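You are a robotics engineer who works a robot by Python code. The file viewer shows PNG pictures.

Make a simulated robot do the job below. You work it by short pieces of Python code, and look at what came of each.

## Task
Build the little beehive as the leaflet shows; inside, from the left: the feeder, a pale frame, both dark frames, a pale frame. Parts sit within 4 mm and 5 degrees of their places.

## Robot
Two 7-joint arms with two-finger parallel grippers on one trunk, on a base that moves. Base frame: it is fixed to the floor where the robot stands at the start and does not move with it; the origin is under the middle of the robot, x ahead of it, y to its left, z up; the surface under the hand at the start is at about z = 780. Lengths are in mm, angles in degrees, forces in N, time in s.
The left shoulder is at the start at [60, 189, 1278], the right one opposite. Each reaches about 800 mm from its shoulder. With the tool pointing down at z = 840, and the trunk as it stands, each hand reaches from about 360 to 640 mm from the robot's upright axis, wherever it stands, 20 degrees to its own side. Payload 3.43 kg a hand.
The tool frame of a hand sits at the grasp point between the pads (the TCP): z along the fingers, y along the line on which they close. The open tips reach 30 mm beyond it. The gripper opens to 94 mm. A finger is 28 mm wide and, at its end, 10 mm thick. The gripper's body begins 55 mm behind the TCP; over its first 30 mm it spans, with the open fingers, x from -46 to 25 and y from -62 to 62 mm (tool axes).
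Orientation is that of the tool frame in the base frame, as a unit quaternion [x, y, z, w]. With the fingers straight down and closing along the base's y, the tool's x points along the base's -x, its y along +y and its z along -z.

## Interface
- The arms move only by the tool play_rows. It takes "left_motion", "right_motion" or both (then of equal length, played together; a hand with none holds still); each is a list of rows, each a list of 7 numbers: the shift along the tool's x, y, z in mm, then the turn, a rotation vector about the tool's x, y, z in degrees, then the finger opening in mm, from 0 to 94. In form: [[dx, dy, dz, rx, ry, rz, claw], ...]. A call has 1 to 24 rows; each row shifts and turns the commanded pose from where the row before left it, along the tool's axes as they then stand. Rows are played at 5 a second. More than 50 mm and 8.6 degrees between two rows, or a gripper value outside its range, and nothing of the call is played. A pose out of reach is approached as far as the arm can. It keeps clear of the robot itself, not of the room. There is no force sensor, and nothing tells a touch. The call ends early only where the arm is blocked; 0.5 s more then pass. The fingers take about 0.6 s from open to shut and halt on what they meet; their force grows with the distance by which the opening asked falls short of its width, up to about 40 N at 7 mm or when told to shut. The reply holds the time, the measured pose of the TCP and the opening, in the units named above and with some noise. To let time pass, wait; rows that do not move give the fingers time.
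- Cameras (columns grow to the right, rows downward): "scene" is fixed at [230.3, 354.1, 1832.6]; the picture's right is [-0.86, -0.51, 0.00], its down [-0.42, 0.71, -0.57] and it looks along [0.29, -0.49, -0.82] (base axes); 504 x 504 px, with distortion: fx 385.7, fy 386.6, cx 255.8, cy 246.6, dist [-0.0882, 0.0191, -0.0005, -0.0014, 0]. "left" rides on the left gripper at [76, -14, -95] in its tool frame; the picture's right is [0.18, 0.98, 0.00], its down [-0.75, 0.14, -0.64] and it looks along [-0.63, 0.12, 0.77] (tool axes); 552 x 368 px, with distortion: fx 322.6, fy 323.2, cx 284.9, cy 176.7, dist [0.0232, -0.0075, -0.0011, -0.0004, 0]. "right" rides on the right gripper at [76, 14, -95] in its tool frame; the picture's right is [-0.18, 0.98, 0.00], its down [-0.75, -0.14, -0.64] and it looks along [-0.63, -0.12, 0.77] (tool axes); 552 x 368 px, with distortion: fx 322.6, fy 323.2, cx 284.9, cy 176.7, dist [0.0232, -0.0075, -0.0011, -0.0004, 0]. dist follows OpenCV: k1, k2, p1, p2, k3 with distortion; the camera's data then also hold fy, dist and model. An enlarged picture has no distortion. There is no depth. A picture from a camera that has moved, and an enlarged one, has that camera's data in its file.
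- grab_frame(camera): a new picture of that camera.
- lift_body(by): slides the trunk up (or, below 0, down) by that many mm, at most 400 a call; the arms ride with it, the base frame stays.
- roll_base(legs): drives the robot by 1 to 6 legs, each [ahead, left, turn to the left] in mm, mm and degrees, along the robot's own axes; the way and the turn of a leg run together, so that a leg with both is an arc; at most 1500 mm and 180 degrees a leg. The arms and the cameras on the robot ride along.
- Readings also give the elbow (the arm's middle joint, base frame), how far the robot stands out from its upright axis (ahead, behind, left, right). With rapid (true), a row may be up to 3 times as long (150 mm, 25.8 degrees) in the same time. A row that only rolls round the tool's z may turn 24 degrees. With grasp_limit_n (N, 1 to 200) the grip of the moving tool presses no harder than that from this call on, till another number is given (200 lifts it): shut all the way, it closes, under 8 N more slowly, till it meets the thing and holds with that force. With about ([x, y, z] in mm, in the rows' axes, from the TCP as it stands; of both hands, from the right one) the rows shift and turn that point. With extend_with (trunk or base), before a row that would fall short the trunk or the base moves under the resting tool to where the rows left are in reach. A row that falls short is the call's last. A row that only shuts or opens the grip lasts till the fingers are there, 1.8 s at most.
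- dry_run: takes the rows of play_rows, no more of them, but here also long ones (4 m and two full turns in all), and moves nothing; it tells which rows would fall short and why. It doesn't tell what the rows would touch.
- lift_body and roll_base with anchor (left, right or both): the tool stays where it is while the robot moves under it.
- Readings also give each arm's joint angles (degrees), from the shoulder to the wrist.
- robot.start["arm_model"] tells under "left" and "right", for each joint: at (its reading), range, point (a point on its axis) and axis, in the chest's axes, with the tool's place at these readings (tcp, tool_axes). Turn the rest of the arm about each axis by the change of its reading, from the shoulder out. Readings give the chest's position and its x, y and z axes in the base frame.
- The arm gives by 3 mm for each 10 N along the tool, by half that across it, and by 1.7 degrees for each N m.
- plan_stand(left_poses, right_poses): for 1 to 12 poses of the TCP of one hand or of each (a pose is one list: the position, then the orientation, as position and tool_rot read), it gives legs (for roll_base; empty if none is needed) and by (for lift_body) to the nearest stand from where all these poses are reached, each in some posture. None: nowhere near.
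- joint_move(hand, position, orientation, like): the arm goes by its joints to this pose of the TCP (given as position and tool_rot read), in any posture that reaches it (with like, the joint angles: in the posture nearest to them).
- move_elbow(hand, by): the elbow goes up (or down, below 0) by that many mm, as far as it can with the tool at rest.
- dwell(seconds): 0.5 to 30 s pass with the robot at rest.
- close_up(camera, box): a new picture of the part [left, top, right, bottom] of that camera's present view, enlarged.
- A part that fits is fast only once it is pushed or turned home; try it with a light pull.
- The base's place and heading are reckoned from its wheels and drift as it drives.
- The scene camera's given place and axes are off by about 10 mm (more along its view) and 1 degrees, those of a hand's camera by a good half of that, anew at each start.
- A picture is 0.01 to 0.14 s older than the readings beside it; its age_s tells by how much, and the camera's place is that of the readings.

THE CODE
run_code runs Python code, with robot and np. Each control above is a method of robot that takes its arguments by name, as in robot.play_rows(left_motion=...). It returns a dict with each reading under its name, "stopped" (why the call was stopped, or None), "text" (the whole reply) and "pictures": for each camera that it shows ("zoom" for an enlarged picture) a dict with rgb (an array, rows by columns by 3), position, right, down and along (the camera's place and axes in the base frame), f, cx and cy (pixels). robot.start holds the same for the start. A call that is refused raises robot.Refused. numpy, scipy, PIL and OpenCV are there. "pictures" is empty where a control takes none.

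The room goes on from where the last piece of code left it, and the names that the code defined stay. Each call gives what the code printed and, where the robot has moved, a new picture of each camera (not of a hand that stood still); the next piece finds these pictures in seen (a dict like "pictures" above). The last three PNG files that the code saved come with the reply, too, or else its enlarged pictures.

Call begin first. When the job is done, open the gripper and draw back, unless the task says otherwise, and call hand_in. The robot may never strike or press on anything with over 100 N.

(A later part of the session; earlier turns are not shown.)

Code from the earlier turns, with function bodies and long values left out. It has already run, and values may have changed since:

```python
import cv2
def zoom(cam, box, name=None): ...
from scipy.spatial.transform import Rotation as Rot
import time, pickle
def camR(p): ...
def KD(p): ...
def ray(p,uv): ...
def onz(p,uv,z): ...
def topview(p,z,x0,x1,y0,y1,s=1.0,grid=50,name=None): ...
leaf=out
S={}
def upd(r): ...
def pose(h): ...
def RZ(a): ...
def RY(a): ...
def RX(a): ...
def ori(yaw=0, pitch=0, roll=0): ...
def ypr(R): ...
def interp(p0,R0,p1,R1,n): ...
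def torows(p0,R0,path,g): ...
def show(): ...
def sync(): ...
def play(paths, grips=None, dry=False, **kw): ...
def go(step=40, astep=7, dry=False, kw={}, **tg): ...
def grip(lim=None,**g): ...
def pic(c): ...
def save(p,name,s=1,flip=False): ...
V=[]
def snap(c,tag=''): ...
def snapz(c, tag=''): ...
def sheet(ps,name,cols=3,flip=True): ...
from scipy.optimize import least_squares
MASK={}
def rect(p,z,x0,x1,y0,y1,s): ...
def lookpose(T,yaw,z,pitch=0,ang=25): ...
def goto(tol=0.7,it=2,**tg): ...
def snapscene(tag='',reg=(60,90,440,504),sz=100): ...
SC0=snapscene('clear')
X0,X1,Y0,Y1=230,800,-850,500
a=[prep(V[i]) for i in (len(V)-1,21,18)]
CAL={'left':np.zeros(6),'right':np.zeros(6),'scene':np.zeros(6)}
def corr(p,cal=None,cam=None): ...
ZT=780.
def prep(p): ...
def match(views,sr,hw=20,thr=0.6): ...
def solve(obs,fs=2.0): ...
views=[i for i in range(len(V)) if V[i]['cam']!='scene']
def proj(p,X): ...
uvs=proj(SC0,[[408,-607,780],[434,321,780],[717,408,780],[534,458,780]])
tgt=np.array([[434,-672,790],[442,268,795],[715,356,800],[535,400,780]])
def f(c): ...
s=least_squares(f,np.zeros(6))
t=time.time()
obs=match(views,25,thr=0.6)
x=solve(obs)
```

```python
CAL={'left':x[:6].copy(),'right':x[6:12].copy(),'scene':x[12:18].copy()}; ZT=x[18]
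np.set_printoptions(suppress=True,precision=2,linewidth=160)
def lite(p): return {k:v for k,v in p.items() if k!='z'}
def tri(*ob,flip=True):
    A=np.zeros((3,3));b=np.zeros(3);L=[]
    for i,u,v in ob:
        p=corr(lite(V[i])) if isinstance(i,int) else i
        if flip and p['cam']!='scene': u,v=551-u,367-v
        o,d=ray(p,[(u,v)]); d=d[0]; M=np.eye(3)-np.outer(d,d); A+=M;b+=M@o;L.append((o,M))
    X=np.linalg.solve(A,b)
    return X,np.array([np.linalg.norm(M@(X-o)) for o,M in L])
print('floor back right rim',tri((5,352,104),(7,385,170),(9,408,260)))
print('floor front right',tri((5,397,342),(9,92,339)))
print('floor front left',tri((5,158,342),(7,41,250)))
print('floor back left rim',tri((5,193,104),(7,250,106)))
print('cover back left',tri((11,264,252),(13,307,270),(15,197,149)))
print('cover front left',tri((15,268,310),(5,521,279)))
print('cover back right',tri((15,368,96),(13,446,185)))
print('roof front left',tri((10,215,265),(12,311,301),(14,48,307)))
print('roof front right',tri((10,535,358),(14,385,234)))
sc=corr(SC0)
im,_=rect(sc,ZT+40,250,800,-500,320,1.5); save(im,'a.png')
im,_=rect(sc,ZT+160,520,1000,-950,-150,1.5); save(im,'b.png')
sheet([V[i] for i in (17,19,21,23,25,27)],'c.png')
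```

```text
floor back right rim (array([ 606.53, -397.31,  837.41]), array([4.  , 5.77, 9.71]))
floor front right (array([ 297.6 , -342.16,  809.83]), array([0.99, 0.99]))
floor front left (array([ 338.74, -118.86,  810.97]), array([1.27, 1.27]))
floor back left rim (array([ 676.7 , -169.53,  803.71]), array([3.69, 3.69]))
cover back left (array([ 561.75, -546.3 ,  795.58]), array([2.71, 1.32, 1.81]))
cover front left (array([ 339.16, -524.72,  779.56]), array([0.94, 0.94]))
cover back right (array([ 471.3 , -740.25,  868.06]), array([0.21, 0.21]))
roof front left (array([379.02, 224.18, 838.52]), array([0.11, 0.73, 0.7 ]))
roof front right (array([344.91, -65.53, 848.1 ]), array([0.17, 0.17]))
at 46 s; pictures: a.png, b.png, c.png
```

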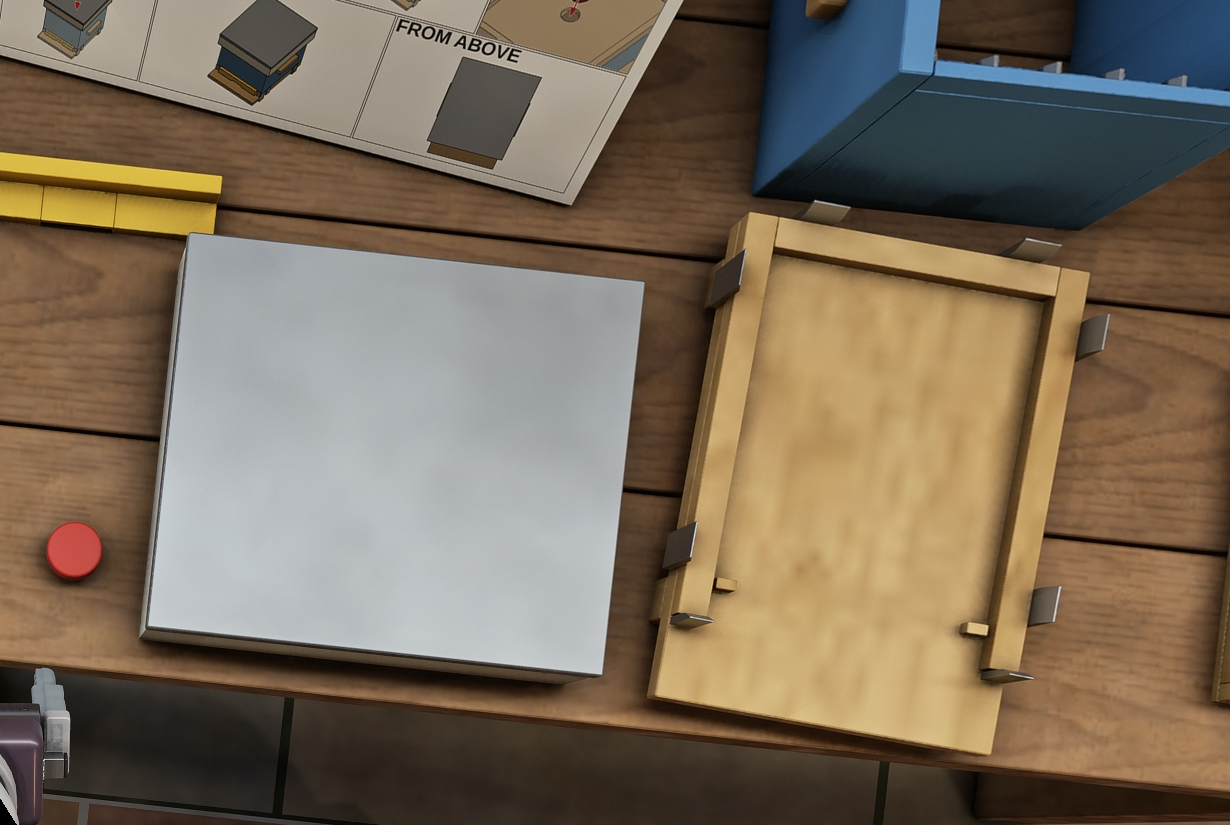

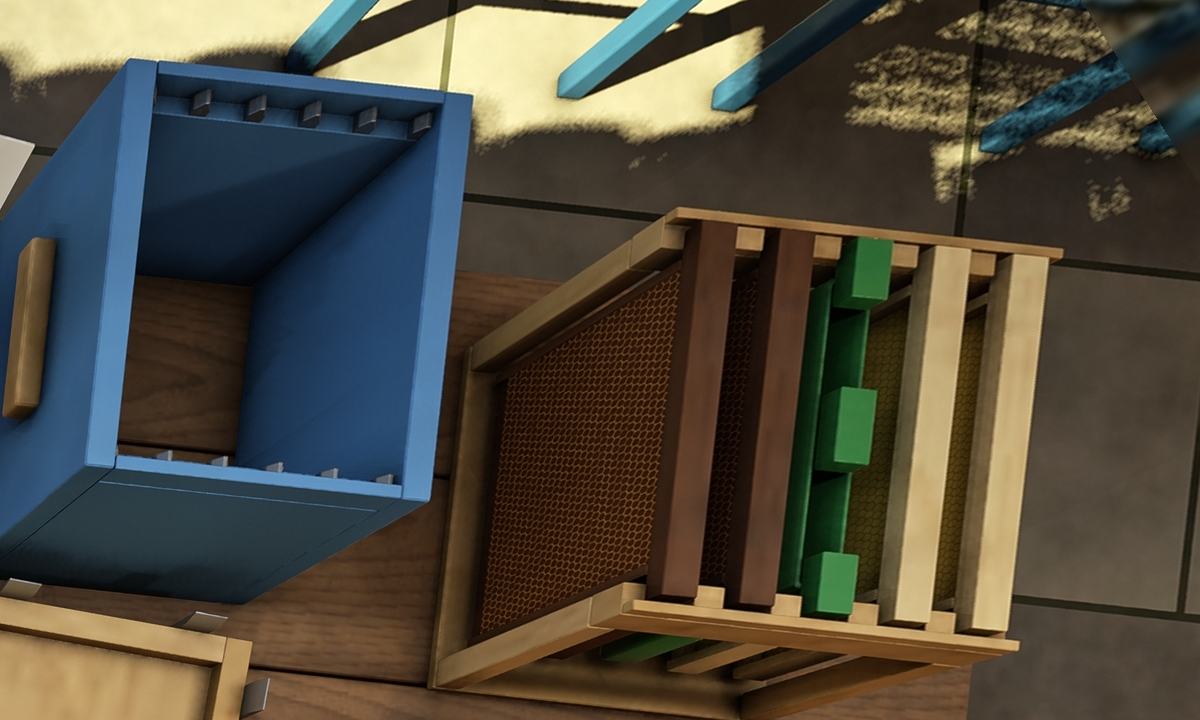

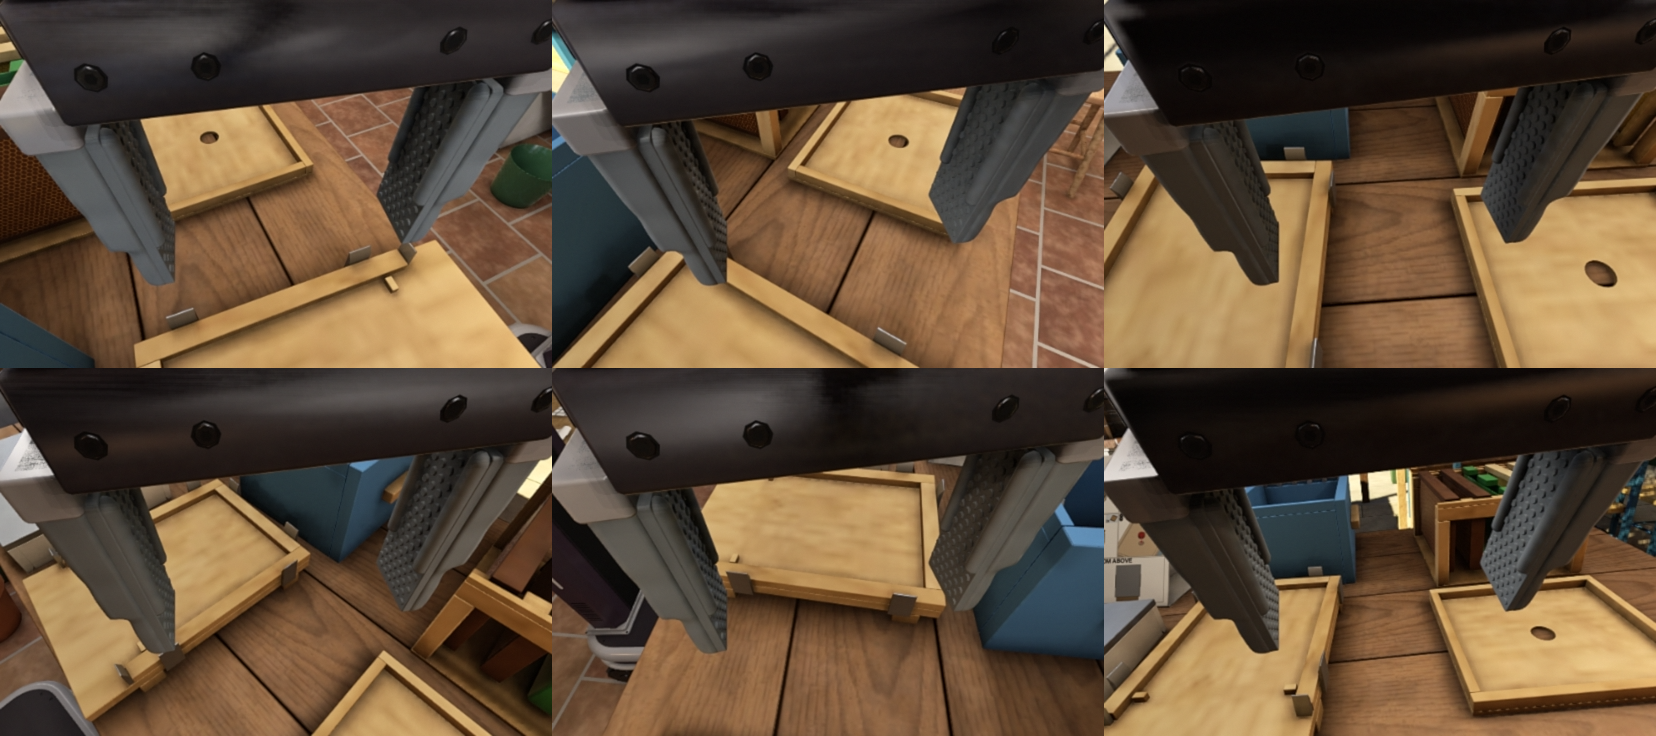

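```python
from scipy.ndimage import map_coordinates
def cub(x0,x1,y0,y1,z0,z1): return np.array([[x0,y0,z0],[x1,y1,z1]],float)
def rectsegs(x0,x1,y0,y1,z): return [((x0,y0,z),(x1,y0,z)),((x1,y0,z),(x1,y1,z)),((x1,y1,z),(x0,y1,z)),((x0,y1,z),(x0,y0,z))]
def vsegs(x0,x1,y0,y1,z0,z1): return [((x,y,z0),(x,y,z1)) for x in(x0,x1) for y in(y0,y1)]
def frame(q): return np.array([q['x'],q['y'],q['z']]), RZ(q['yaw'])*RY(q.get('ry',0))*RX(q.get('rx',0))
def m_floor(q):
    a,b,w,h,hb,e=q['L']/2,q['W']/2,q['w'],q['h'],q['hb'],q['e']
    C=[cub(-a-e,a,-b,b,hb-12,hb),cub(-a,a,b-w,b,hb,h),cub(-a,a,-b,-b+w,hb,h),cub(a-w,a,-b,b,hb,h)]
    s=[((-a,b,h),(a,b,h)),((-a,-b,h),(a,-b,h)),((a,-b,h),(a,b,h)),((-a,b-w,h),(a-w,b-w,h)),((-a,-b+w,h),(a-w,-b+w,h)),((a-w,-b+w,h),(a-w,b-w,h)),((-a-e,-b,hb),(-a-e,b,hb)),((-a-e,-b,hb),(-a-8,-b,hb)),((-a-e,b,hb),(-a-8,b,hb))]
    return C,s
def m_roof(q):
    a,b,h=q['L']/2,q['W']/2,q['h']
    return [cub(-a,a,-b,b,0,h)],rectsegs(-a,a,-b,b,h)+(rectsegs(-a,a,-b,b,0) if q.get('bot') else [])+vsegs(-a,a,-b,b,0,h)
def ring(a,b,wa,wb,z0,z1): return [cub(-a,a,b-wb,b,z0,z1),cub(-a,a,-b,-b+wb,z0,z1),cub(a-wa,a,-b,b,z0,z1),cub(-a,-a+wa,-b,b,z0,z1)]
def circ(r,z,n=12,c=(0,0)):
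    t=np.arange(n+1)*2*np.pi/n; P=np.c_[c[0]+r*np.cos(t),c[1]+r*np.sin(t),np.full(n+1,z)]
    return [(P[i],P[i+1]) for i in range(n)]
def m_cover(q):
    a,b,h,w=q['L']/2,q['W']/2,q['h'],q['w']
    return ring(a,b,w,w,0,h),rectsegs(-a,a,-b,b,h)+rectsegs(-a+w,a-w,-b+w,b-w,h)+circ(q['r'],q['hb'],16)
def m_box(q):
    a,b,h,w,we=q['L']/2,q['W']/2,q['h'],q['w'],q['we']
    return ring(a,b,we,w,0,h),rectsegs(-a,a,-b,b,h)+rectsegs(-a+we,a-we,-b+w,b-w,h)+(rectsegs(-a,a,-b,b,0) if q.get('bot',1) else [])+vsegs(-a,a,-b,b,0,h)
OBJ={'floor':(m_floor,dict(x=504,y=-265,z=ZT,yaw=-10,L=270,W=230,w=20,h=45,hb=31,e=55)),
 'roof':(m_roof,dict(x=492,y=64,z=ZT,yaw=84,L=300,W=260,h=60)),
 'cover':(m_cover,dict(x=436,y=-670,z=ZT,yaw=84,L=270,W=230,h=22,w=14,r=13,hb=8)),
 'box':(m_box,dict(x=814,y=-336,z=ZT,yaw=-5.5,L=270,W=230,h=160,w=20,we=10))}
def occluded(o,P,objs):
    occ=np.zeros(len(P),bool)
    for fn,q in objs:
        c,R=frame(q); ol=R.inv().apply(o-c); Pl=R.inv().apply(P-c); d=Pl-ol
        d[np.abs(d)<1e-9]=1e-9
        for B in fn(q)[0]:
            t0=(B[0]+0.6-ol)/d; t1=(B[1]-0.6-ol)/d
            tn=np.minimum(t0,t1).max(1); tf=np.maximum(t0,t1).min(1)
            occ|=(tn<tf)&(tn<1)&(tf>0)
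    return occ
def segs_w(fn,q):
    c,R=frame(q); s=np.array(fn(q)[1],float)
    return R.apply(s.reshape(-1,3)).reshape(-1,2,3)+c
def samples(fn,q,ds=5):
    s=segs_w(fn,q); I=[];T=[]
    for i,(a,b) in enumerate(s):
        L=np.linalg.norm(b-a); n=max(1,int(L/ds)); t=(np.arange(n)+0.5)/n
        if L>30: t=t[(t*L>4)&((1-t)*L>4)]
        I+=[i]*len(t);T+=list(t)
    return np.array(I),np.array(T)
def spts(fn,q,I,T):
    s=segs_w(fn,q); d=s[I,1]-s[I,0]
    return s[I,0]+d*T[:,None], d/np.linalg.norm(d,axis=1)[:,None]
def gm(p):
    if 'mask' in p: return p['mask']
    return MASK.get(p['cam'])
def visible(p,P,objs):
    c=(P-p['position'])@camR(p).T
    ok=(c[:,2]>30)&(np.hypot(c[:,0],c[:,1])<1.15*c[:,2])
    uv=proj(p,P); h,w=p['rgb'].shape[:2]
    ok&=(uv[:,0]>4)&(uv[:,0]<w-5)&(uv[:,1]>4)&(uv[:,1]<h-5)
    if gm(p) is not None:
        u=np.clip(np.nan_to_num(uv),0,[w-1,h-1]).astype(int); ok&=cv2.erode(gm(p),np.ones((5,5),np.uint8))[u[:,1],u[:,0]]>0
    return ok&~occluded(np.array(p['position']),P,objs)
def findedges(p,P,D,objs,rng):
    ok=visible(p,P,objs); out=[]; todo=ok.copy()
    for im in p.get('z',[])+[p]:
        h,w=im['rgb'].shape[:2]
        uv=proj(im,P); dist=(P-im['position'])@im['along']; sc=im['f']/np.maximum(dist,1)
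        mg=rng*sc+3
        k=todo&(uv[:,0]>mg)&(uv[:,0]<w-mg)&(uv[:,1]>mg)&(uv[:,1]<h-mg)
        if not k.any(): continue
        todo&=~k; idx=np.where(k)[0]
        t=proj(im,P[idx]+D[idx])-uv[idx]; tl=np.linalg.norm(t,axis=1); t/=tl[:,None]; n=np.c_[-t[:,1],t[:,0]]
        f=np.log(cv2.GaussianBlur(im['rgb'].astype(np.float32),(0,0),0.8)+25)
        ss=np.linspace(-1,1,41)
        rr=np.maximum(rng*sc[idx],1.5)
        prof=0
        for a in(-2,-1,0,1,2):
            Q=uv[idx][:,None,:]+n[:,None,:]*(ss[None,:,None]*rr[:,None,None])+t[:,None,:]*a
            g=[map_coordinates(f[...,ch],[(Q+0.7*n[:,None,:])[...,1],(Q+0.7*n[:,None,:])[...,0]],order=1)-map_coordinates(f[...,ch],[(Q-0.7*n[:,None,:])[...,1],(Q-0.7*n[:,None,:])[...,0]],order=1) for ch in range(3)]
            prof=prof+np.array(g)/5
        mag=np.linalg.norm(prof,axis=0)
        pk=np.zeros_like(mag); pk[:,1:-1]=mag[:,1:-1]*((mag[:,1:-1]>=mag[:,:-2])&(mag[:,1:-1]>=mag[:,2:]))
        j=(np.sqrt(pk)*np.exp(-0.5*ss**2/0.8**2)).argmax(1); good=(pk[np.arange(len(j)),j]>0.05)&(tl/sc[idx]>0.25)
        E=uv[idx]+n*(ss[j]*rr)[:,None]
        if good.any(): out.append((lite(im),idx[good],E[good],n[good],sc[idx][good]))
    return out
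def fit(name,views,free,rngs=(8,5,3,2),others=None,ds=5,verbose=True,raw=False):
    fn,q=OBJ[name]; q=dict(q)
    ps=[corr(V[i]) if isinstance(i,(int,np.integer)) else i for i in views]
    oth=[OBJ[k] for k in (OBJ if others is None else others) if k!=name]
    for rng in rngs:
        I,T=samples(fn,q,ds); P,D=spts(fn,q,I,T)
        ob=[[e for e in findedges(p,P,D,oth+[(fn,q)],rng)] for p in ps]
        x0=np.array([q[k] for k in free],float)
        def f(x,per=False):
            qq=dict(q,**dict(zip(free,x))); P,_=spts(fn,qq,I,T)
            r=[np.concatenate([((proj(im,P[idx])-E)*n).sum(1)/sc for im,idx,E,n,sc in o]) if o else np.zeros(0) for o in ob]
            return r if per else np.r_[np.concatenate(r),(x-x0)*0.05]
        s=least_squares(f,x0,loss='cauchy',f_scale=max(0.6,rng/4))
        q.update(dict(zip(free,map(float,s.x))))
    OBJ[name]=(fn,q)
    if verbose:
        print(name,{k:round(float(v),1) for k,v in q.items()})
        print('  ',[(len(r),round(float(np.median(abs(r))),1)) for r in f(s.x,True) if len(r)])
    return q
def overlay(p,names,s=2,col=(255,0,255),crop=True,flip=None):
    if isinstance(p,(int,np.integer)): p=corr(V[p])
    im=cv2.resize(p['rgb'],None,fx=s,fy=s,interpolation=cv2.INTER_CUBIC); U=[]
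    for nm in names:
        fn,q=OBJ[nm]; I,T=samples(fn,q,3); P,_=spts(fn,q,I,T)
        ok=visible(dict(p,cam=p.get('cam')),P,[OBJ[k] for k in names]); uv=(proj(p,P[ok])+0.5)*s-0.5; U.append(uv)
        for u,v in uv: cv2.circle(im,(int(round(u)),int(round(v))),1 if s>1.5 else 0,col,-1)
    if flip is None: flip=p.get('cam') in('left','right')
    if flip: im=im[::-1,::-1]
    if crop and p.get('cam') in('left','right'): im=im[int(90*s):]
    return np.ascontiguousarray(im)
def grid(ims,name,cols=2):
    h=max(i.shape[0] for i in ims); w=max(i.shape[1] for i in ims)
    ims=[np.pad(i,((0,h-i.shape[0]),(0,w-i.shape[1]),(0,0))) for i in ims]
    while len(ims)%cols: ims.append(np.zeros_like(ims[0]))
    save(np.vstack([np.hstack(ims[i:i+cols]) for i in range(0,len(ims),cols)]),name)
allv=list(range(len(V)))
t=time.time()
fit('floor',allv,['x','y','yaw','L','W','w','h','hb','e'])
fit('roof',allv,['x','y','yaw','L','W','h'])
fit('cover',allv,['x','y','yaw','L','W','w','h','r','hb'])
fit('box',allv,['x','y','yaw','L','W','w','we','h'])
print(time.time()-t)
grid([overlay(i,list(OBJ),1.5) for i in (1,5,7,15,10,12,23,25)],'a.png')
```

```text
floor {'x': 514.6, 'y': -266.4, 'z': 778.7, 'yaw': -10.2, 'L': 249.4, 'W': 230.4, 'w': 20.1, 'h': 46.1, 'hb': 32.6, 'e': 75.9}
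   [(178, 0.2), (179, 0.3), (243, 0.4), (242, 0.3), (270, 0.3), (93, 0.1), (29, 0.7), (15, 0.7), (79, 1.0), (118, 0.2), (102, 0.3), (144, 1.1), (248, 0.6), (161, 0.3), (193, 0.4), (315, 0.6)]
roof {'x': 492.4, 'y': 62.7, 'z': 778.7, 'yaw': 83.8, 'L': 300.0, 'W': 258.8, 'h': 61.3}
   [(54, 0.3), (52, 0.8), (52, 0.3), (52, 0.6), (16, 0.1), (37, 0.7), (53, 0.3), (21, 0.8), (66, 0.3), (31, 0.5), (136, 1.1), (80, 0.3), (121, 0.2), (61, 0.2), (23, 0.7), (16, 0.7), (6, 0.7), (19, 1.3), (14, 0.7), (25, 1.6), (43, 0.9), (232, 0.1)]
cover {'x': 434.4, 'y': -666.1, 'z': 778.7, 'yaw': 83.4, 'L': 269.5, 'W': 230.1, 'h': 21.1, 'w': 12.0, 'r': 15.3, 'hb': 5.5}
   [(91, 0.4), (93, 0.3), (56, 0.8), (48, 0.3), (254, 0.2), (246, 0.6), (288, 0.3), (133, 0.6), (133, 0.6), (129, 0.8), (85, 0.6), (253, 0.3), (368, 0.2)]
box {'x': 808.7, 'y': -328.9, 'z': 778.7, 'yaw': -6.3, 'L': 269.9, 'W': 228.7, 'h': 169.0, 'w': 19.3, 'we': 9.1}
   [(244, 0.6), (247, 0.6), (1, 1.1), (113, 0.5), (45, 0.5), (78, 0.7), (26, 0.2), (19, 0.1), (41, 1.0), (100, 0.4), (72, 0.3), (165, 1.2), (542, 0.3)]
16.686955451965332
at 46 s; pictures: a.png
```

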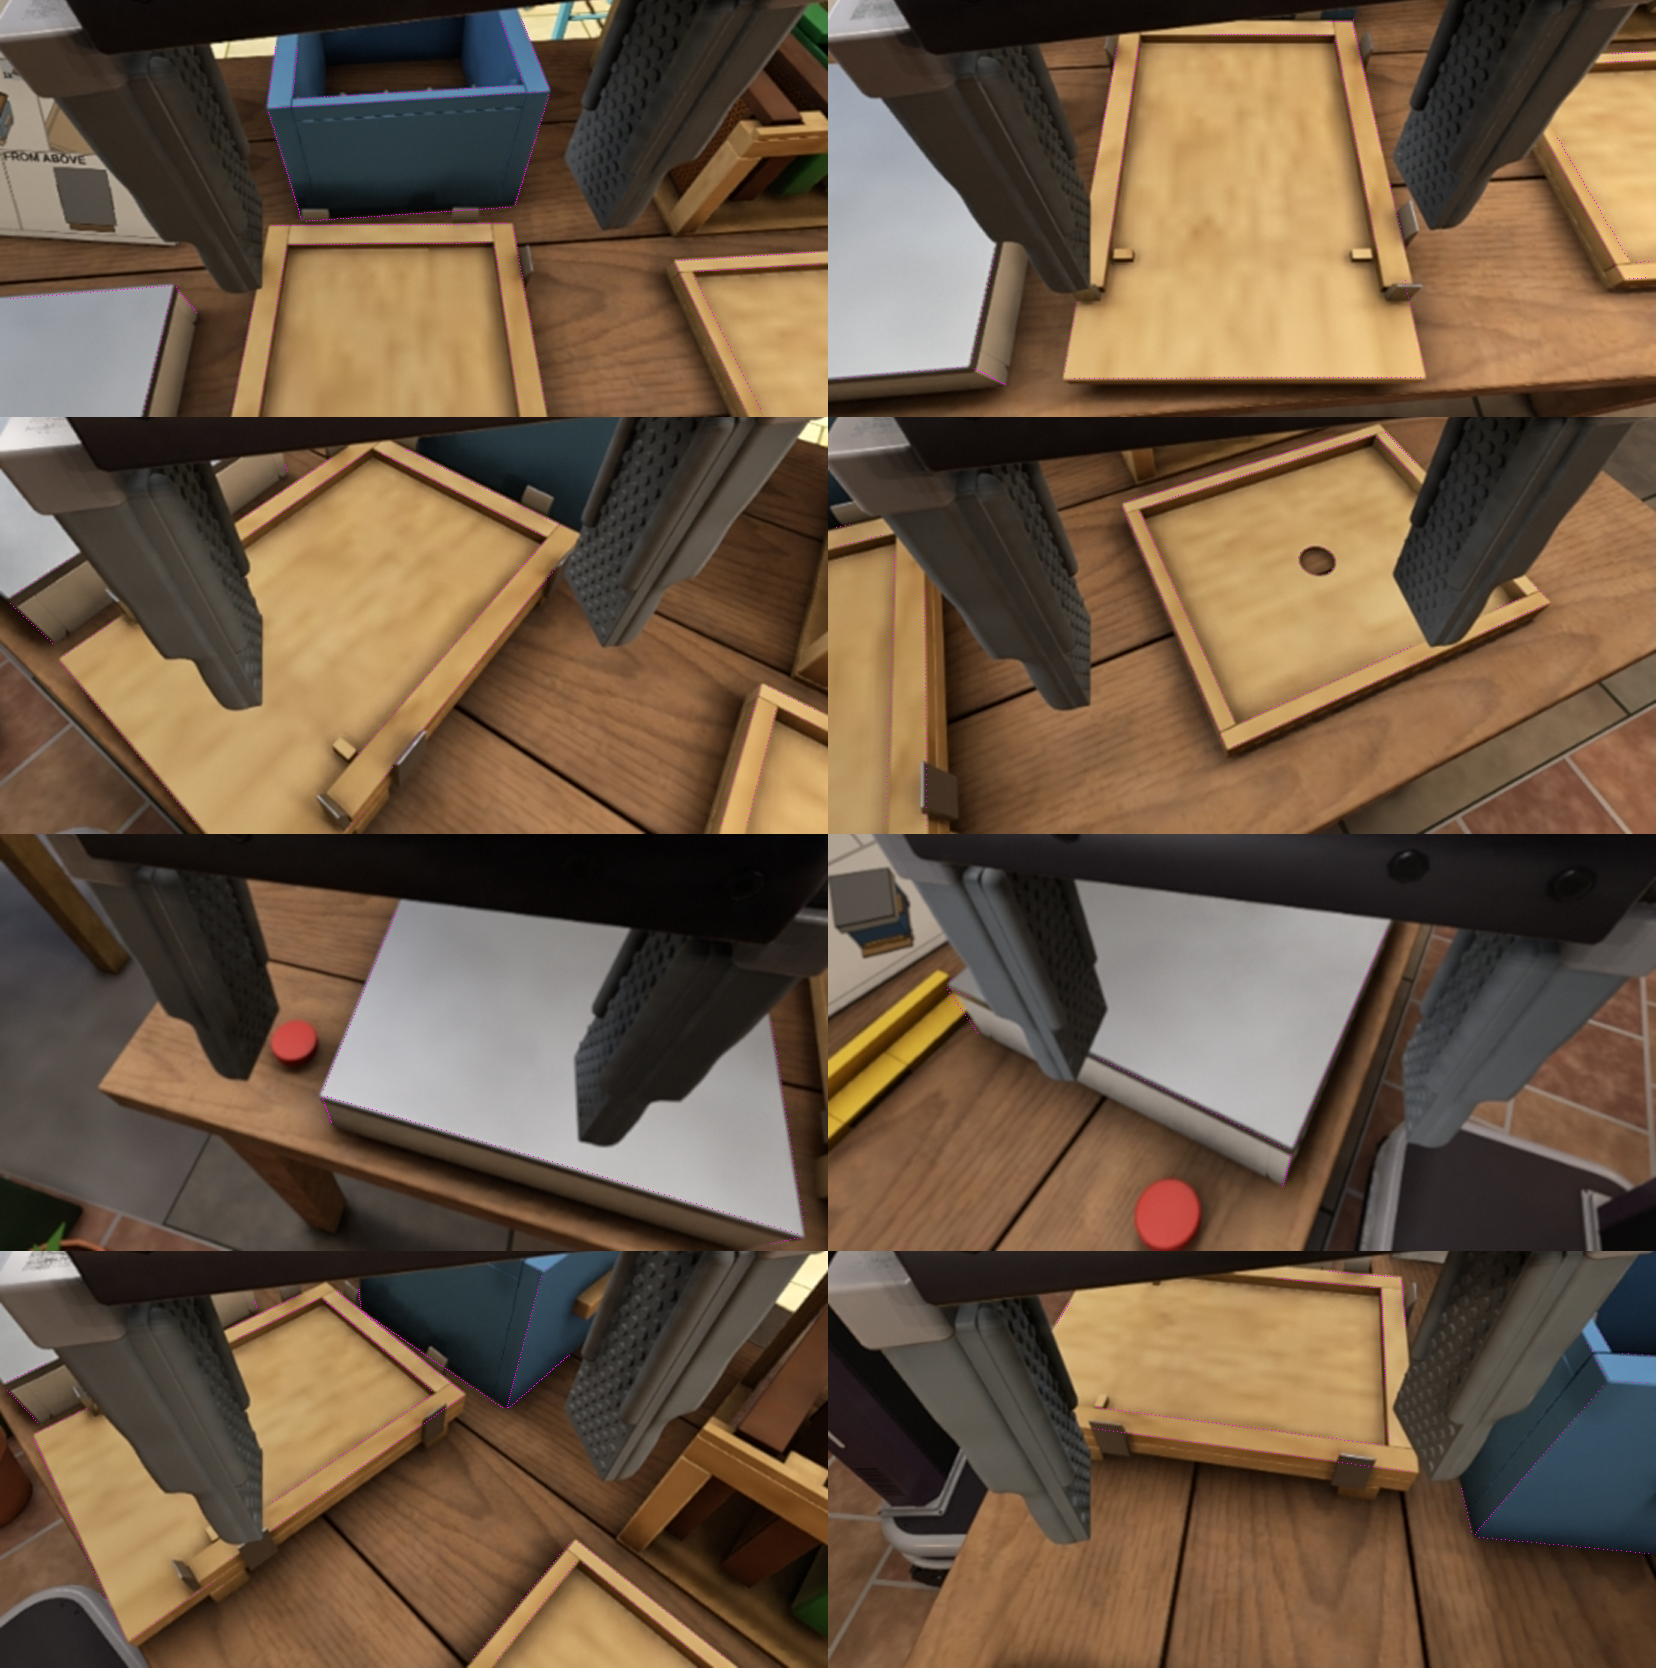

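```python
OBJ['floor'][1].update(L=270,e=55,x=504.5,y=-264.6,W=230,w=20)
fit('floor',allv,['x','y','yaw','h','hb','e'],rngs=(3,2))
grid([V[14]['z'][0]['rgb'][::-1,::-1],V[14]['z'][2]['rgb'][::-1,::-1],V[12]['z'][1]['rgb'][::-1,::-1],V[27]['z'][2]['rgb'][::-1,::-1]],'a.png')
sync()
go(left=([330,300,900],ori(-40,45)),dry=True)
go(left=([420,380,870],ori(-80,30)),dry=True)
```

```text
floor {'x': 504.3, 'y': -264.6, 'z': 778.7, 'yaw': -10.2, 'L': 270.0, 'W': 230.0, 'w': 20.0, 'h': 46.2, 'hb': 32.5, 'e': 55.2}
   [(176, 0.3), (177, 0.3), (254, 0.6), (247, 0.3), (280, 0.3), (92, 0.2), (29, 0.7), (17, 0.6), (77, 1.0), (126, 0.1), (101, 0.2), (142, 1.2), (247, 0.7), (162, 0.3), (201, 0.3), (324, 0.5)]
every row is in reach
every row is in reach
at 46 s; pictures: scene, a.png
```

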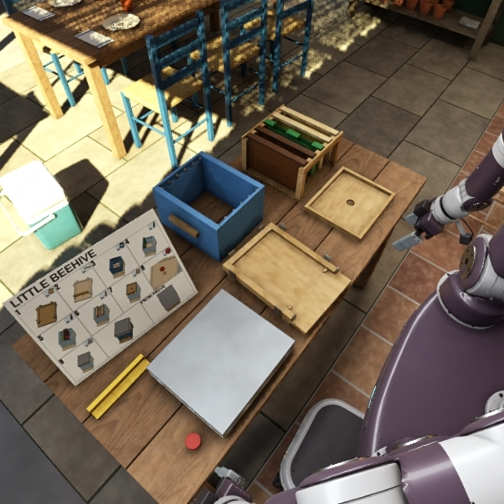

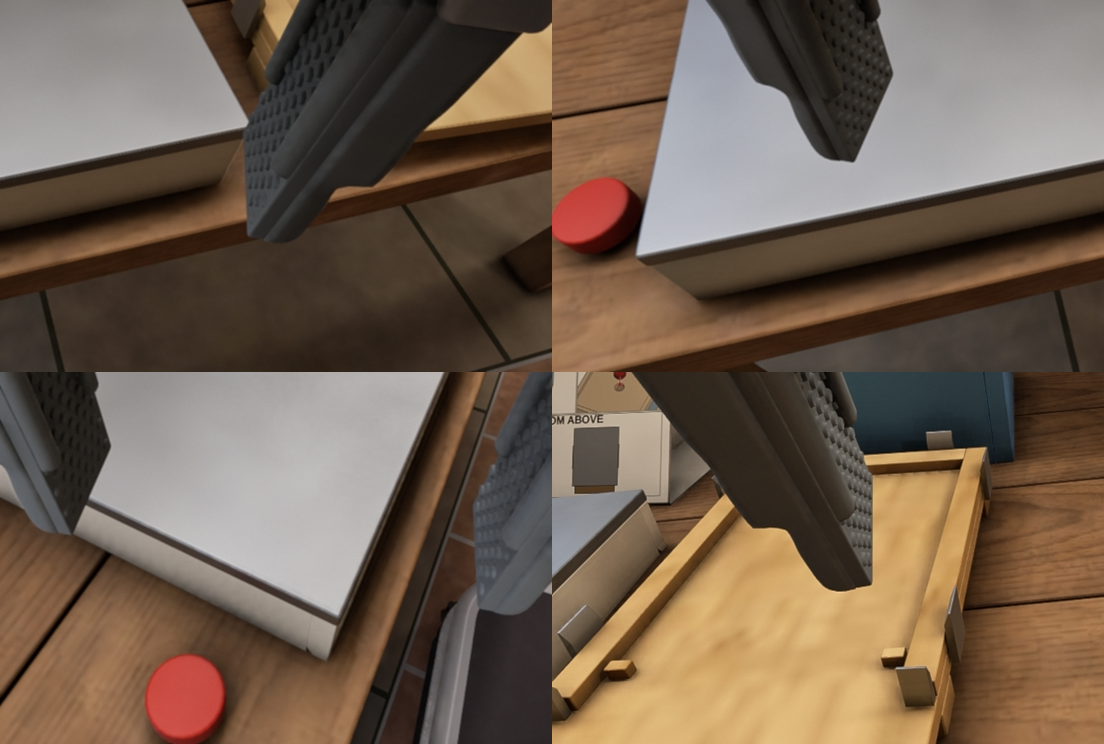

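```python
go(left=([290,290,960],ori(-30,30)))
go(left=([285,260,860],ori(-35,35))); upd(robot.dwell(seconds=0.5)); show()
p=snapz('left'); save(p,'a.png',2,True)
z=zoom('left',[160,40,380,200]); save(z,'b.png',2,True)
```

```text
left [287.7 260.3 859.7] [-35.06  34.85   0.15] g 93.9 j [46.7, 33.1, 83.8, 75.1, -65.7, -38.4, -19.8] err [ 2.7  0.3 -0.3]
right [ 212.9 -420.1 1040.4] [ 0.34 24.96  0.04] g 94.1 j [74.0, -4.0, 63.0, 107.2, 75.3, 24.9, -146.7] err [0.1 0.1 0.1]
t 49.4 base [-1.0, -0.5, 0.0] chest [-0.6, 0.4, 1269.3]
at 49 s; pictures: scene, left, a.png, b.png
```

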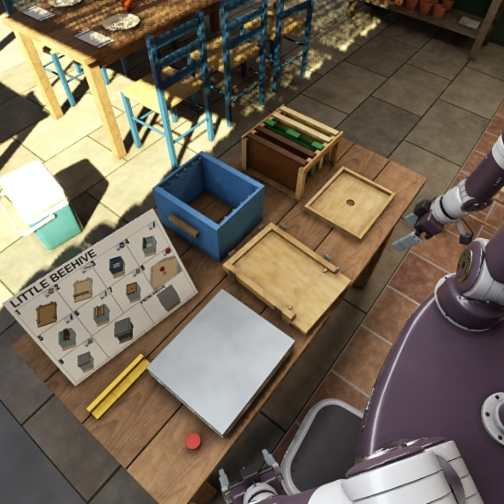

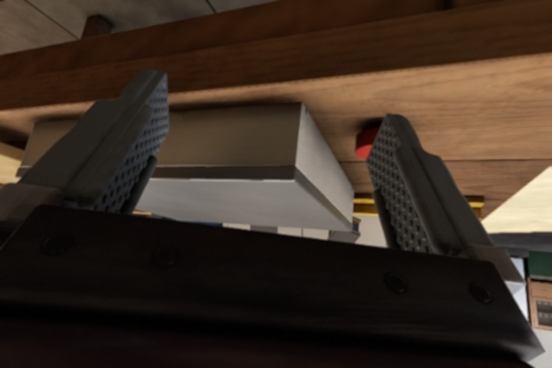

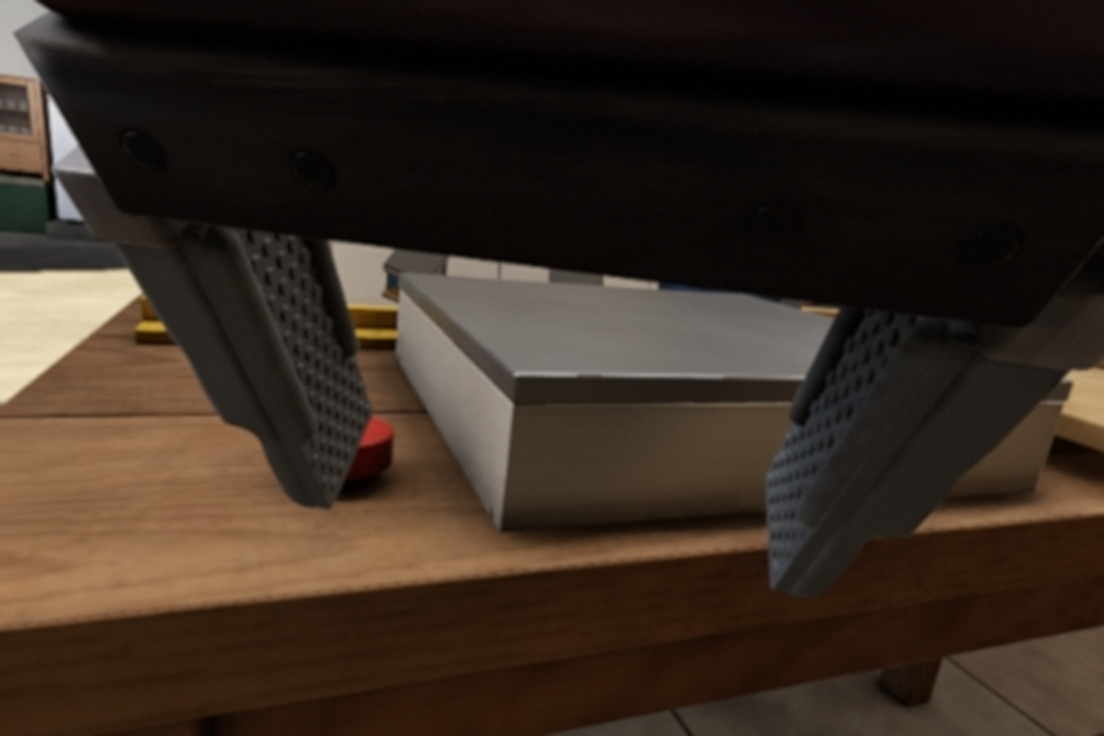

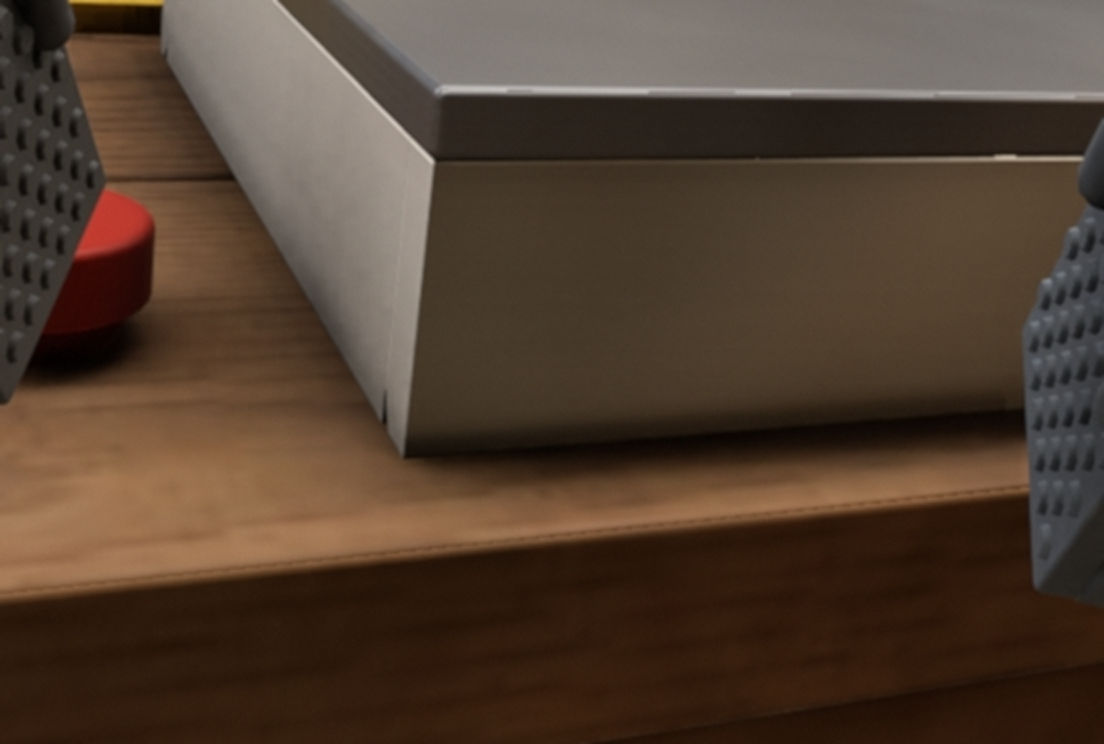

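```python
go(left=([300,290,960],ori(-20,25)))
go(left=([540,330,930],ori(-5,10)))
go(left=([610,290,900],ori(0,5))); upd(robot.dwell(seconds=0.5))
p=snapz('left'); save(p,'a.png',2,True)
go(left=([640,430,900],ori(-70,10))); upd(robot.dwell(seconds=0.5))
p=snapz('left'); save(p,'b.png',2,True); show()
grid([cv2.resize(leaf[290:440,510:740],None,fx=4,fy=4,interpolation=cv2.INTER_CUBIC),cv2.resize(leaf[1030:1180,630:860],None,fx=4,fy=4,interpolation=cv2.INTER_CUBIC),cv2.resize(leaf[105:255,700:930],None,fx=4,fy=4,interpolation=cv2.INTER_CUBIC),cv2.resize(leaf[330:480,980:1210],None,fx=4,fy=4,interpolation=cv2.INTER_CUBIC)],'c.png')
```

```text
left [575.  457.2 927.2] [-71.21  12.78   5.07] g 93.9 j [32.4, 98.8, -19.1, 40.5, -164.0, -58.6, 68.7] err [-65.   27.2  27.2]
right [ 214.3 -419.4 1040.2] [ 0.34 24.96  0.04] g 94.1 j [74.0, -4.2, 61.5, 108.4, 74.3, 25.1, -145.6] err [ 1.5  0.8 -0.1]
t 57.6 base [-1.0, -0.5, 0.0] chest [2.5, 1.1, 1265.8]
at 58 s; pictures: scene, left, a.png, b.png, c.png
```

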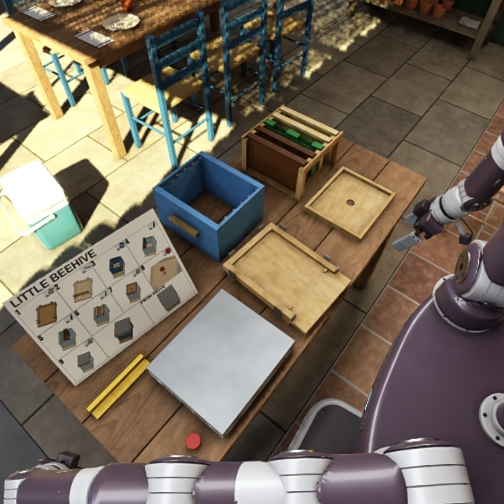

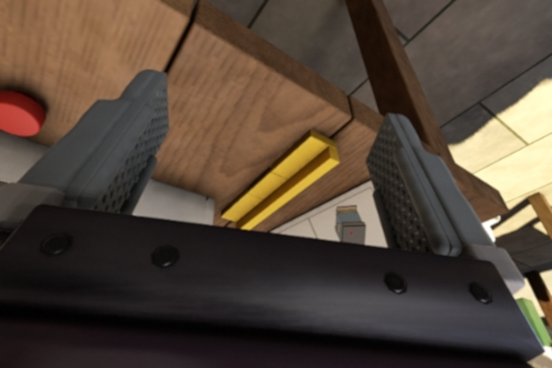

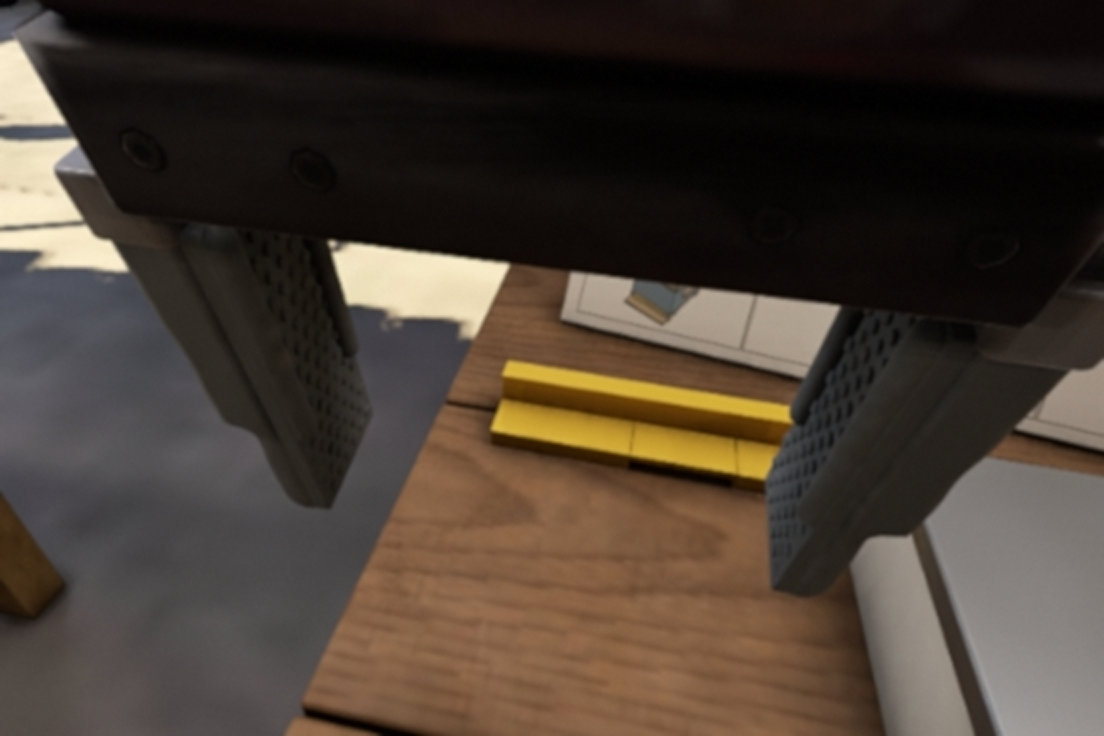

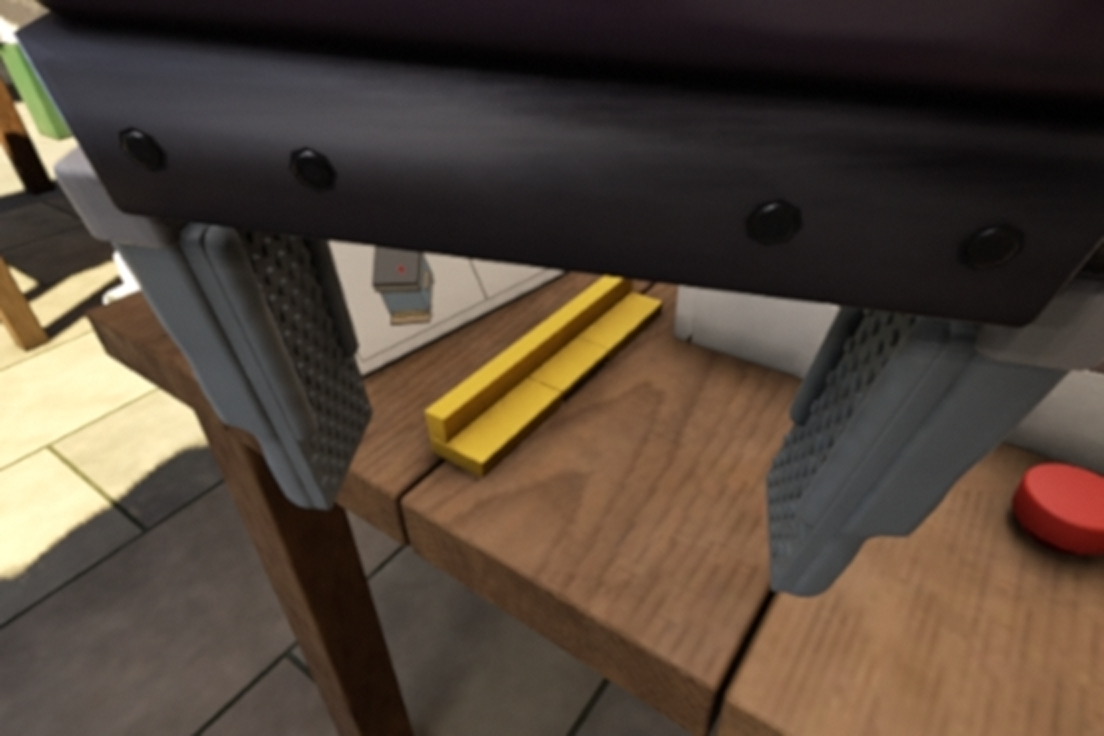

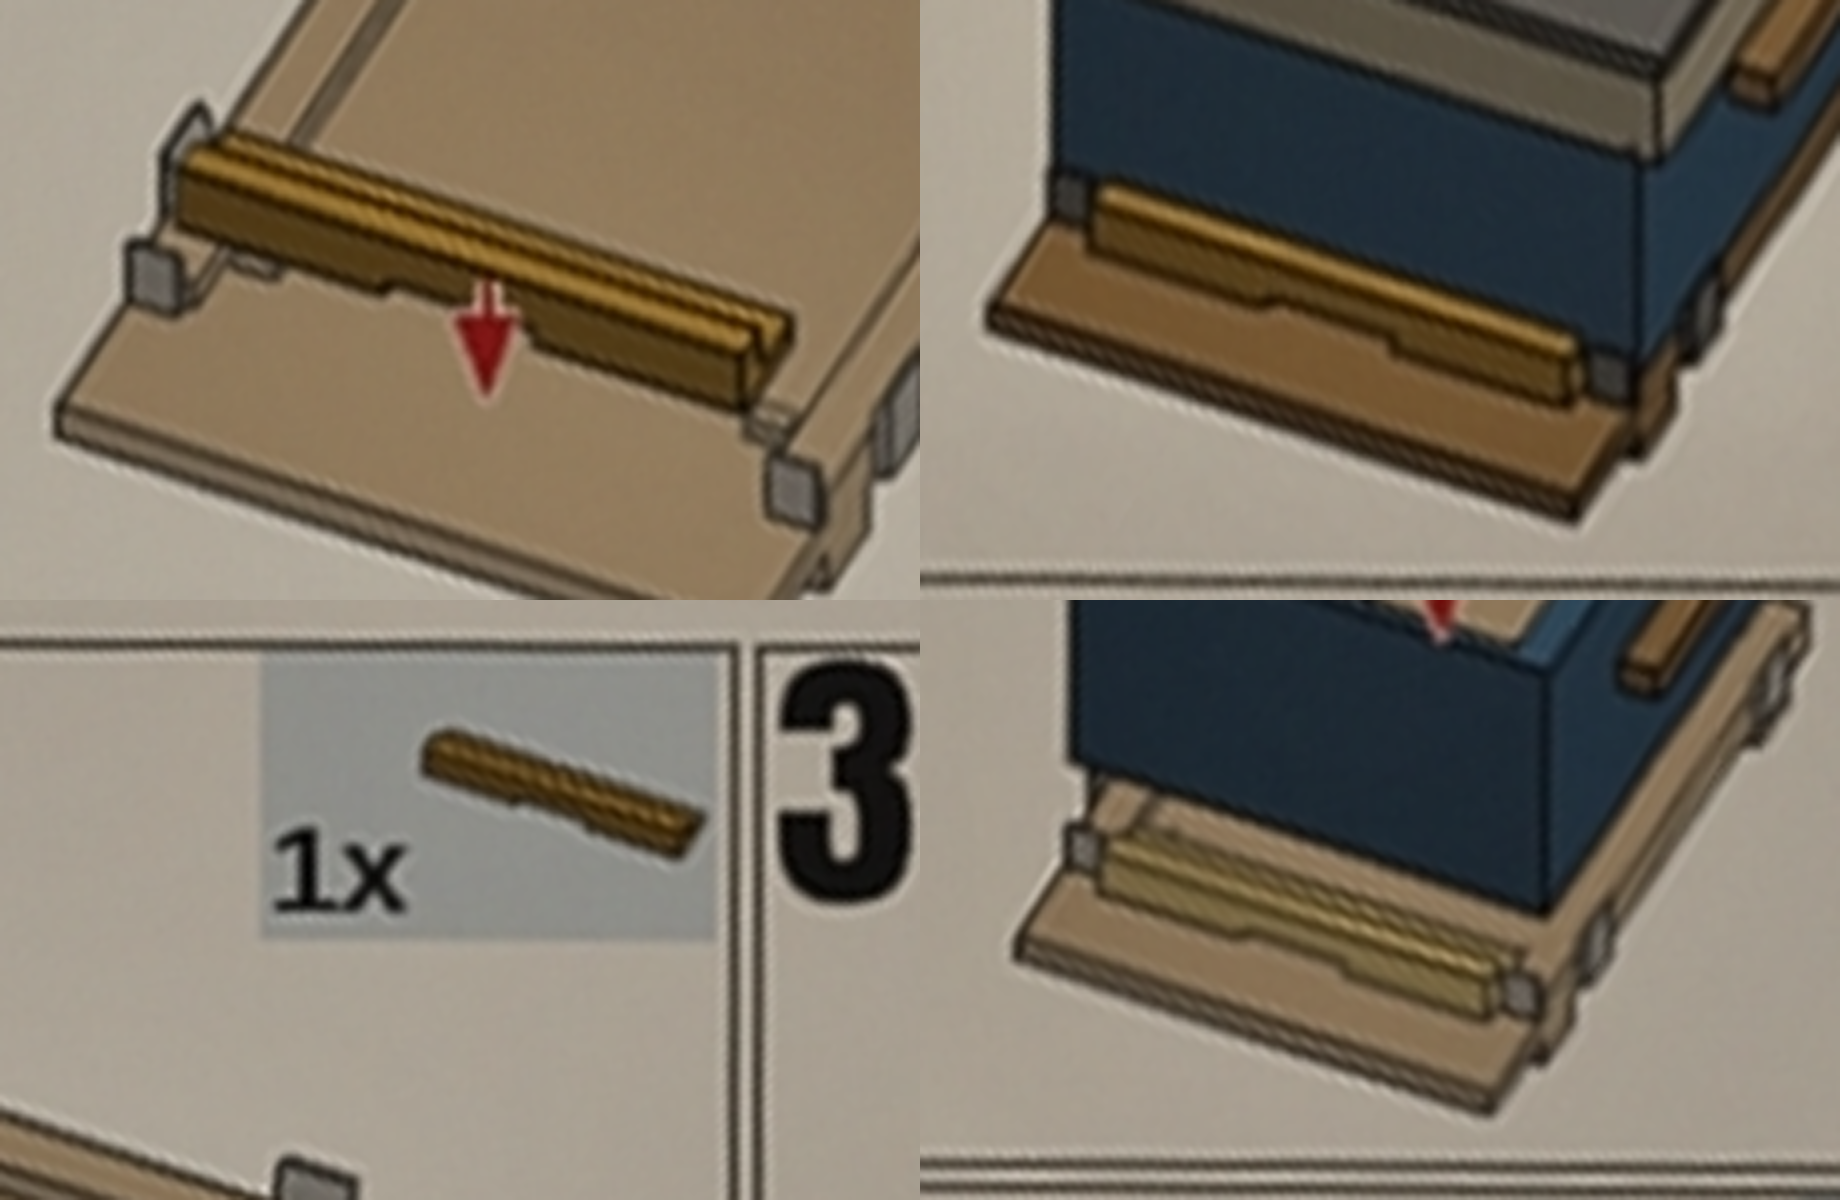

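```python
def m_block(q):
    b,D,t,hf,H=q['L']/2,q['D'],q['t'],q['hf'],q['H']
    C=[cub(0,D,-b,b,0,hf),cub(0,t,-b,b,hf,H)]
    s=rectsegs(0,t,-b,b,H)+rectsegs(t,D,-b,b,hf)+[((D,-b,0),(D,-30,0)),((D,30,0),(D,b,0)),((0,-b,0),(0,-30,0)),((0,30,0),(0,b,0)),((0,b,0),(D,b,0)),((0,-b,0),(D,-b,0)),((0,b,0),(0,b,H)),((0,-b,0),(0,-b,H))]
    return C,s
n=len(V)
print(tri((n-2,508/2,360/2),(n-1,425/2,411/2)),tri((n-2,490/2,432/2),(n-1,482/2,464/2)))
OBJ['block']=(m_block,dict(x=705,y=259,z=ZT,yaw=173.7,L=188,D=32,t=12,hf=12,H=28))
fit('block',range(len(V)),['x','y','yaw'],rngs=(6,4),ds=3)
fit('block',range(len(V)),['x','y','yaw','L','D','t','hf','H'],rngs=(5,3,2,1.5),ds=3)
grid([overlay(i,['block'],2) for i in (n-2,n-1,4,18)],'a.png')
AM=robot.start['arm_model']
def chest():
    return np.array(S['chest position']),np.array(S['chest axes']).T
def fk(h,q,ch=None,pts=False):
    m=AM[h]; R=np.eye(3); t=np.zeros(3); P=[]
    for a,p,qq,q0 in zip(m['axis'],m['point'],q,m['at']):
        p=np.array(p); P.append(R@p+t)
        Rj=Rot.from_rotvec(np.array(a)/np.linalg.norm(a)*np.radians(qq-q0)).as_matrix()
        t=t+R@(p-Rj@p); R=R@Rj
    c,C=ch or chest()
    pos=C@(R@np.array(m['tcp'])+t)+c; Rm=C@R@np.array(m['tool_axes']).T
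    if pts: return [C@p+c for p in P]+[pos]
    return pos,Rot.from_matrix(Rm)
for h in('left','right'):
    p,R=fk(h,S[h+'_joint angles']); print(p-pose(h)[0],np.degrees((R.inv()*pose(h)[1]).as_rotvec()))
def ik(h,p,R,q0,ch=None,w=0.02,margin=4):
    rg=np.array(AM[h]['range']); lo,hi=rg[:,0]+margin,rg[:,1]-margin
    q0=np.clip(np.array(q0,float),lo+0.1,hi-0.1)
    def f(q):
        pp,RR=fk(h,q,ch); return np.r_[pp-p,np.degrees((RR.inv()*R).as_rotvec())*3,(q-q0)*w]
    s=least_squares(f,q0,bounds=(lo,hi))
    return np.round(s.x,1),round(float(np.linalg.norm(s.fun[:6])),1)
print(ik('left',np.array([500,350,960.]),ori(-60),[15,32,13,104,0,31,-15]))
print(ik('left',np.array([700,259,820.]),ori(-96),[15,32,13,104,0,31,-15]))
print(ik('left',np.array([700,259,820.]),ori(84),[15,32,13,104,0,31,-15]))
print(ik('left',np.array([370,-240,850.]),ori(80),[-45,32,13,104,0,31,100]))
print(ik('left',np.array([370,-240,850.]),ori(-100),[-45,32,13,104,0,31,-50]))
```

```text
(array([707.36, 357.85, 806.19]), array([0.26, 0.26])) (array([671.81, 361.91, 788.74]), array([0.17, 0.17]))
block {'x': 698.4, 'y': 263.4, 'z': 778.7, 'yaw': 173.7, 'L': 188.0, 'D': 32.0, 't': 12.0, 'hf': 12.0, 'H': 28.0}
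   [(224, 0.5), (235, 0.8), (184, 0.4), (138, 0.5), (165, 0.7), (110, 0.7), (76, 0.9), (91, 0.6), (106, 0.5), (48, 0.7), (96, 0.3), (29, 0.5), (217, 0.4), (239, 0.2), (45, 1.1), (156, 1.2), (225, 0.6)]
block {'x': 700.9, 'y': 262.1, 'z': 778.7, 'yaw': 173.7, 'L': 190.2, 'D': 37.6, 't': 13.2, 'hf': 9.8, 'H': 25.4}
   [(289, 0.3), (289, 0.8), (232, 0.3), (196, 0.2), (210, 0.8), (154, 0.2), (93, 0.9), (111, 0.5), (151, 0.4), (95, 0.2), (128, 0.2), (40, 0.3), (194, 0.7), (292, 0.4), (40, 1.3), (189, 0.4), (296, 0.3)]
[0.33 2.89 2.98] [ 0.16  0.05 -0.03]
[0.3  1.97 2.31] [-0.01  0.08  0.03]
(array([ 19.9,  58. ,   9.9,  80.4,  -0.2,  31.6, -79.7]), 0.0)
(array([   6.1,  112.7,  -12.3,   19.7,   -0.1,   45.3, -102. ]), 63.8)
(array([  6.1, 112.7, -12.3,  19.7,  -0.1,  45.3,  78. ]), 63.8)
(array([-54.4,  92.2,  -1.9,  45.6,  -0.1,  44.2, 134.5]), 0.0)
(array([-54.4,  92.2,  -1.9,  45.6,  -0.1,  44.2, -45.5]), 0.0)
at 58 s; pictures: none, as the robot has not moved
```

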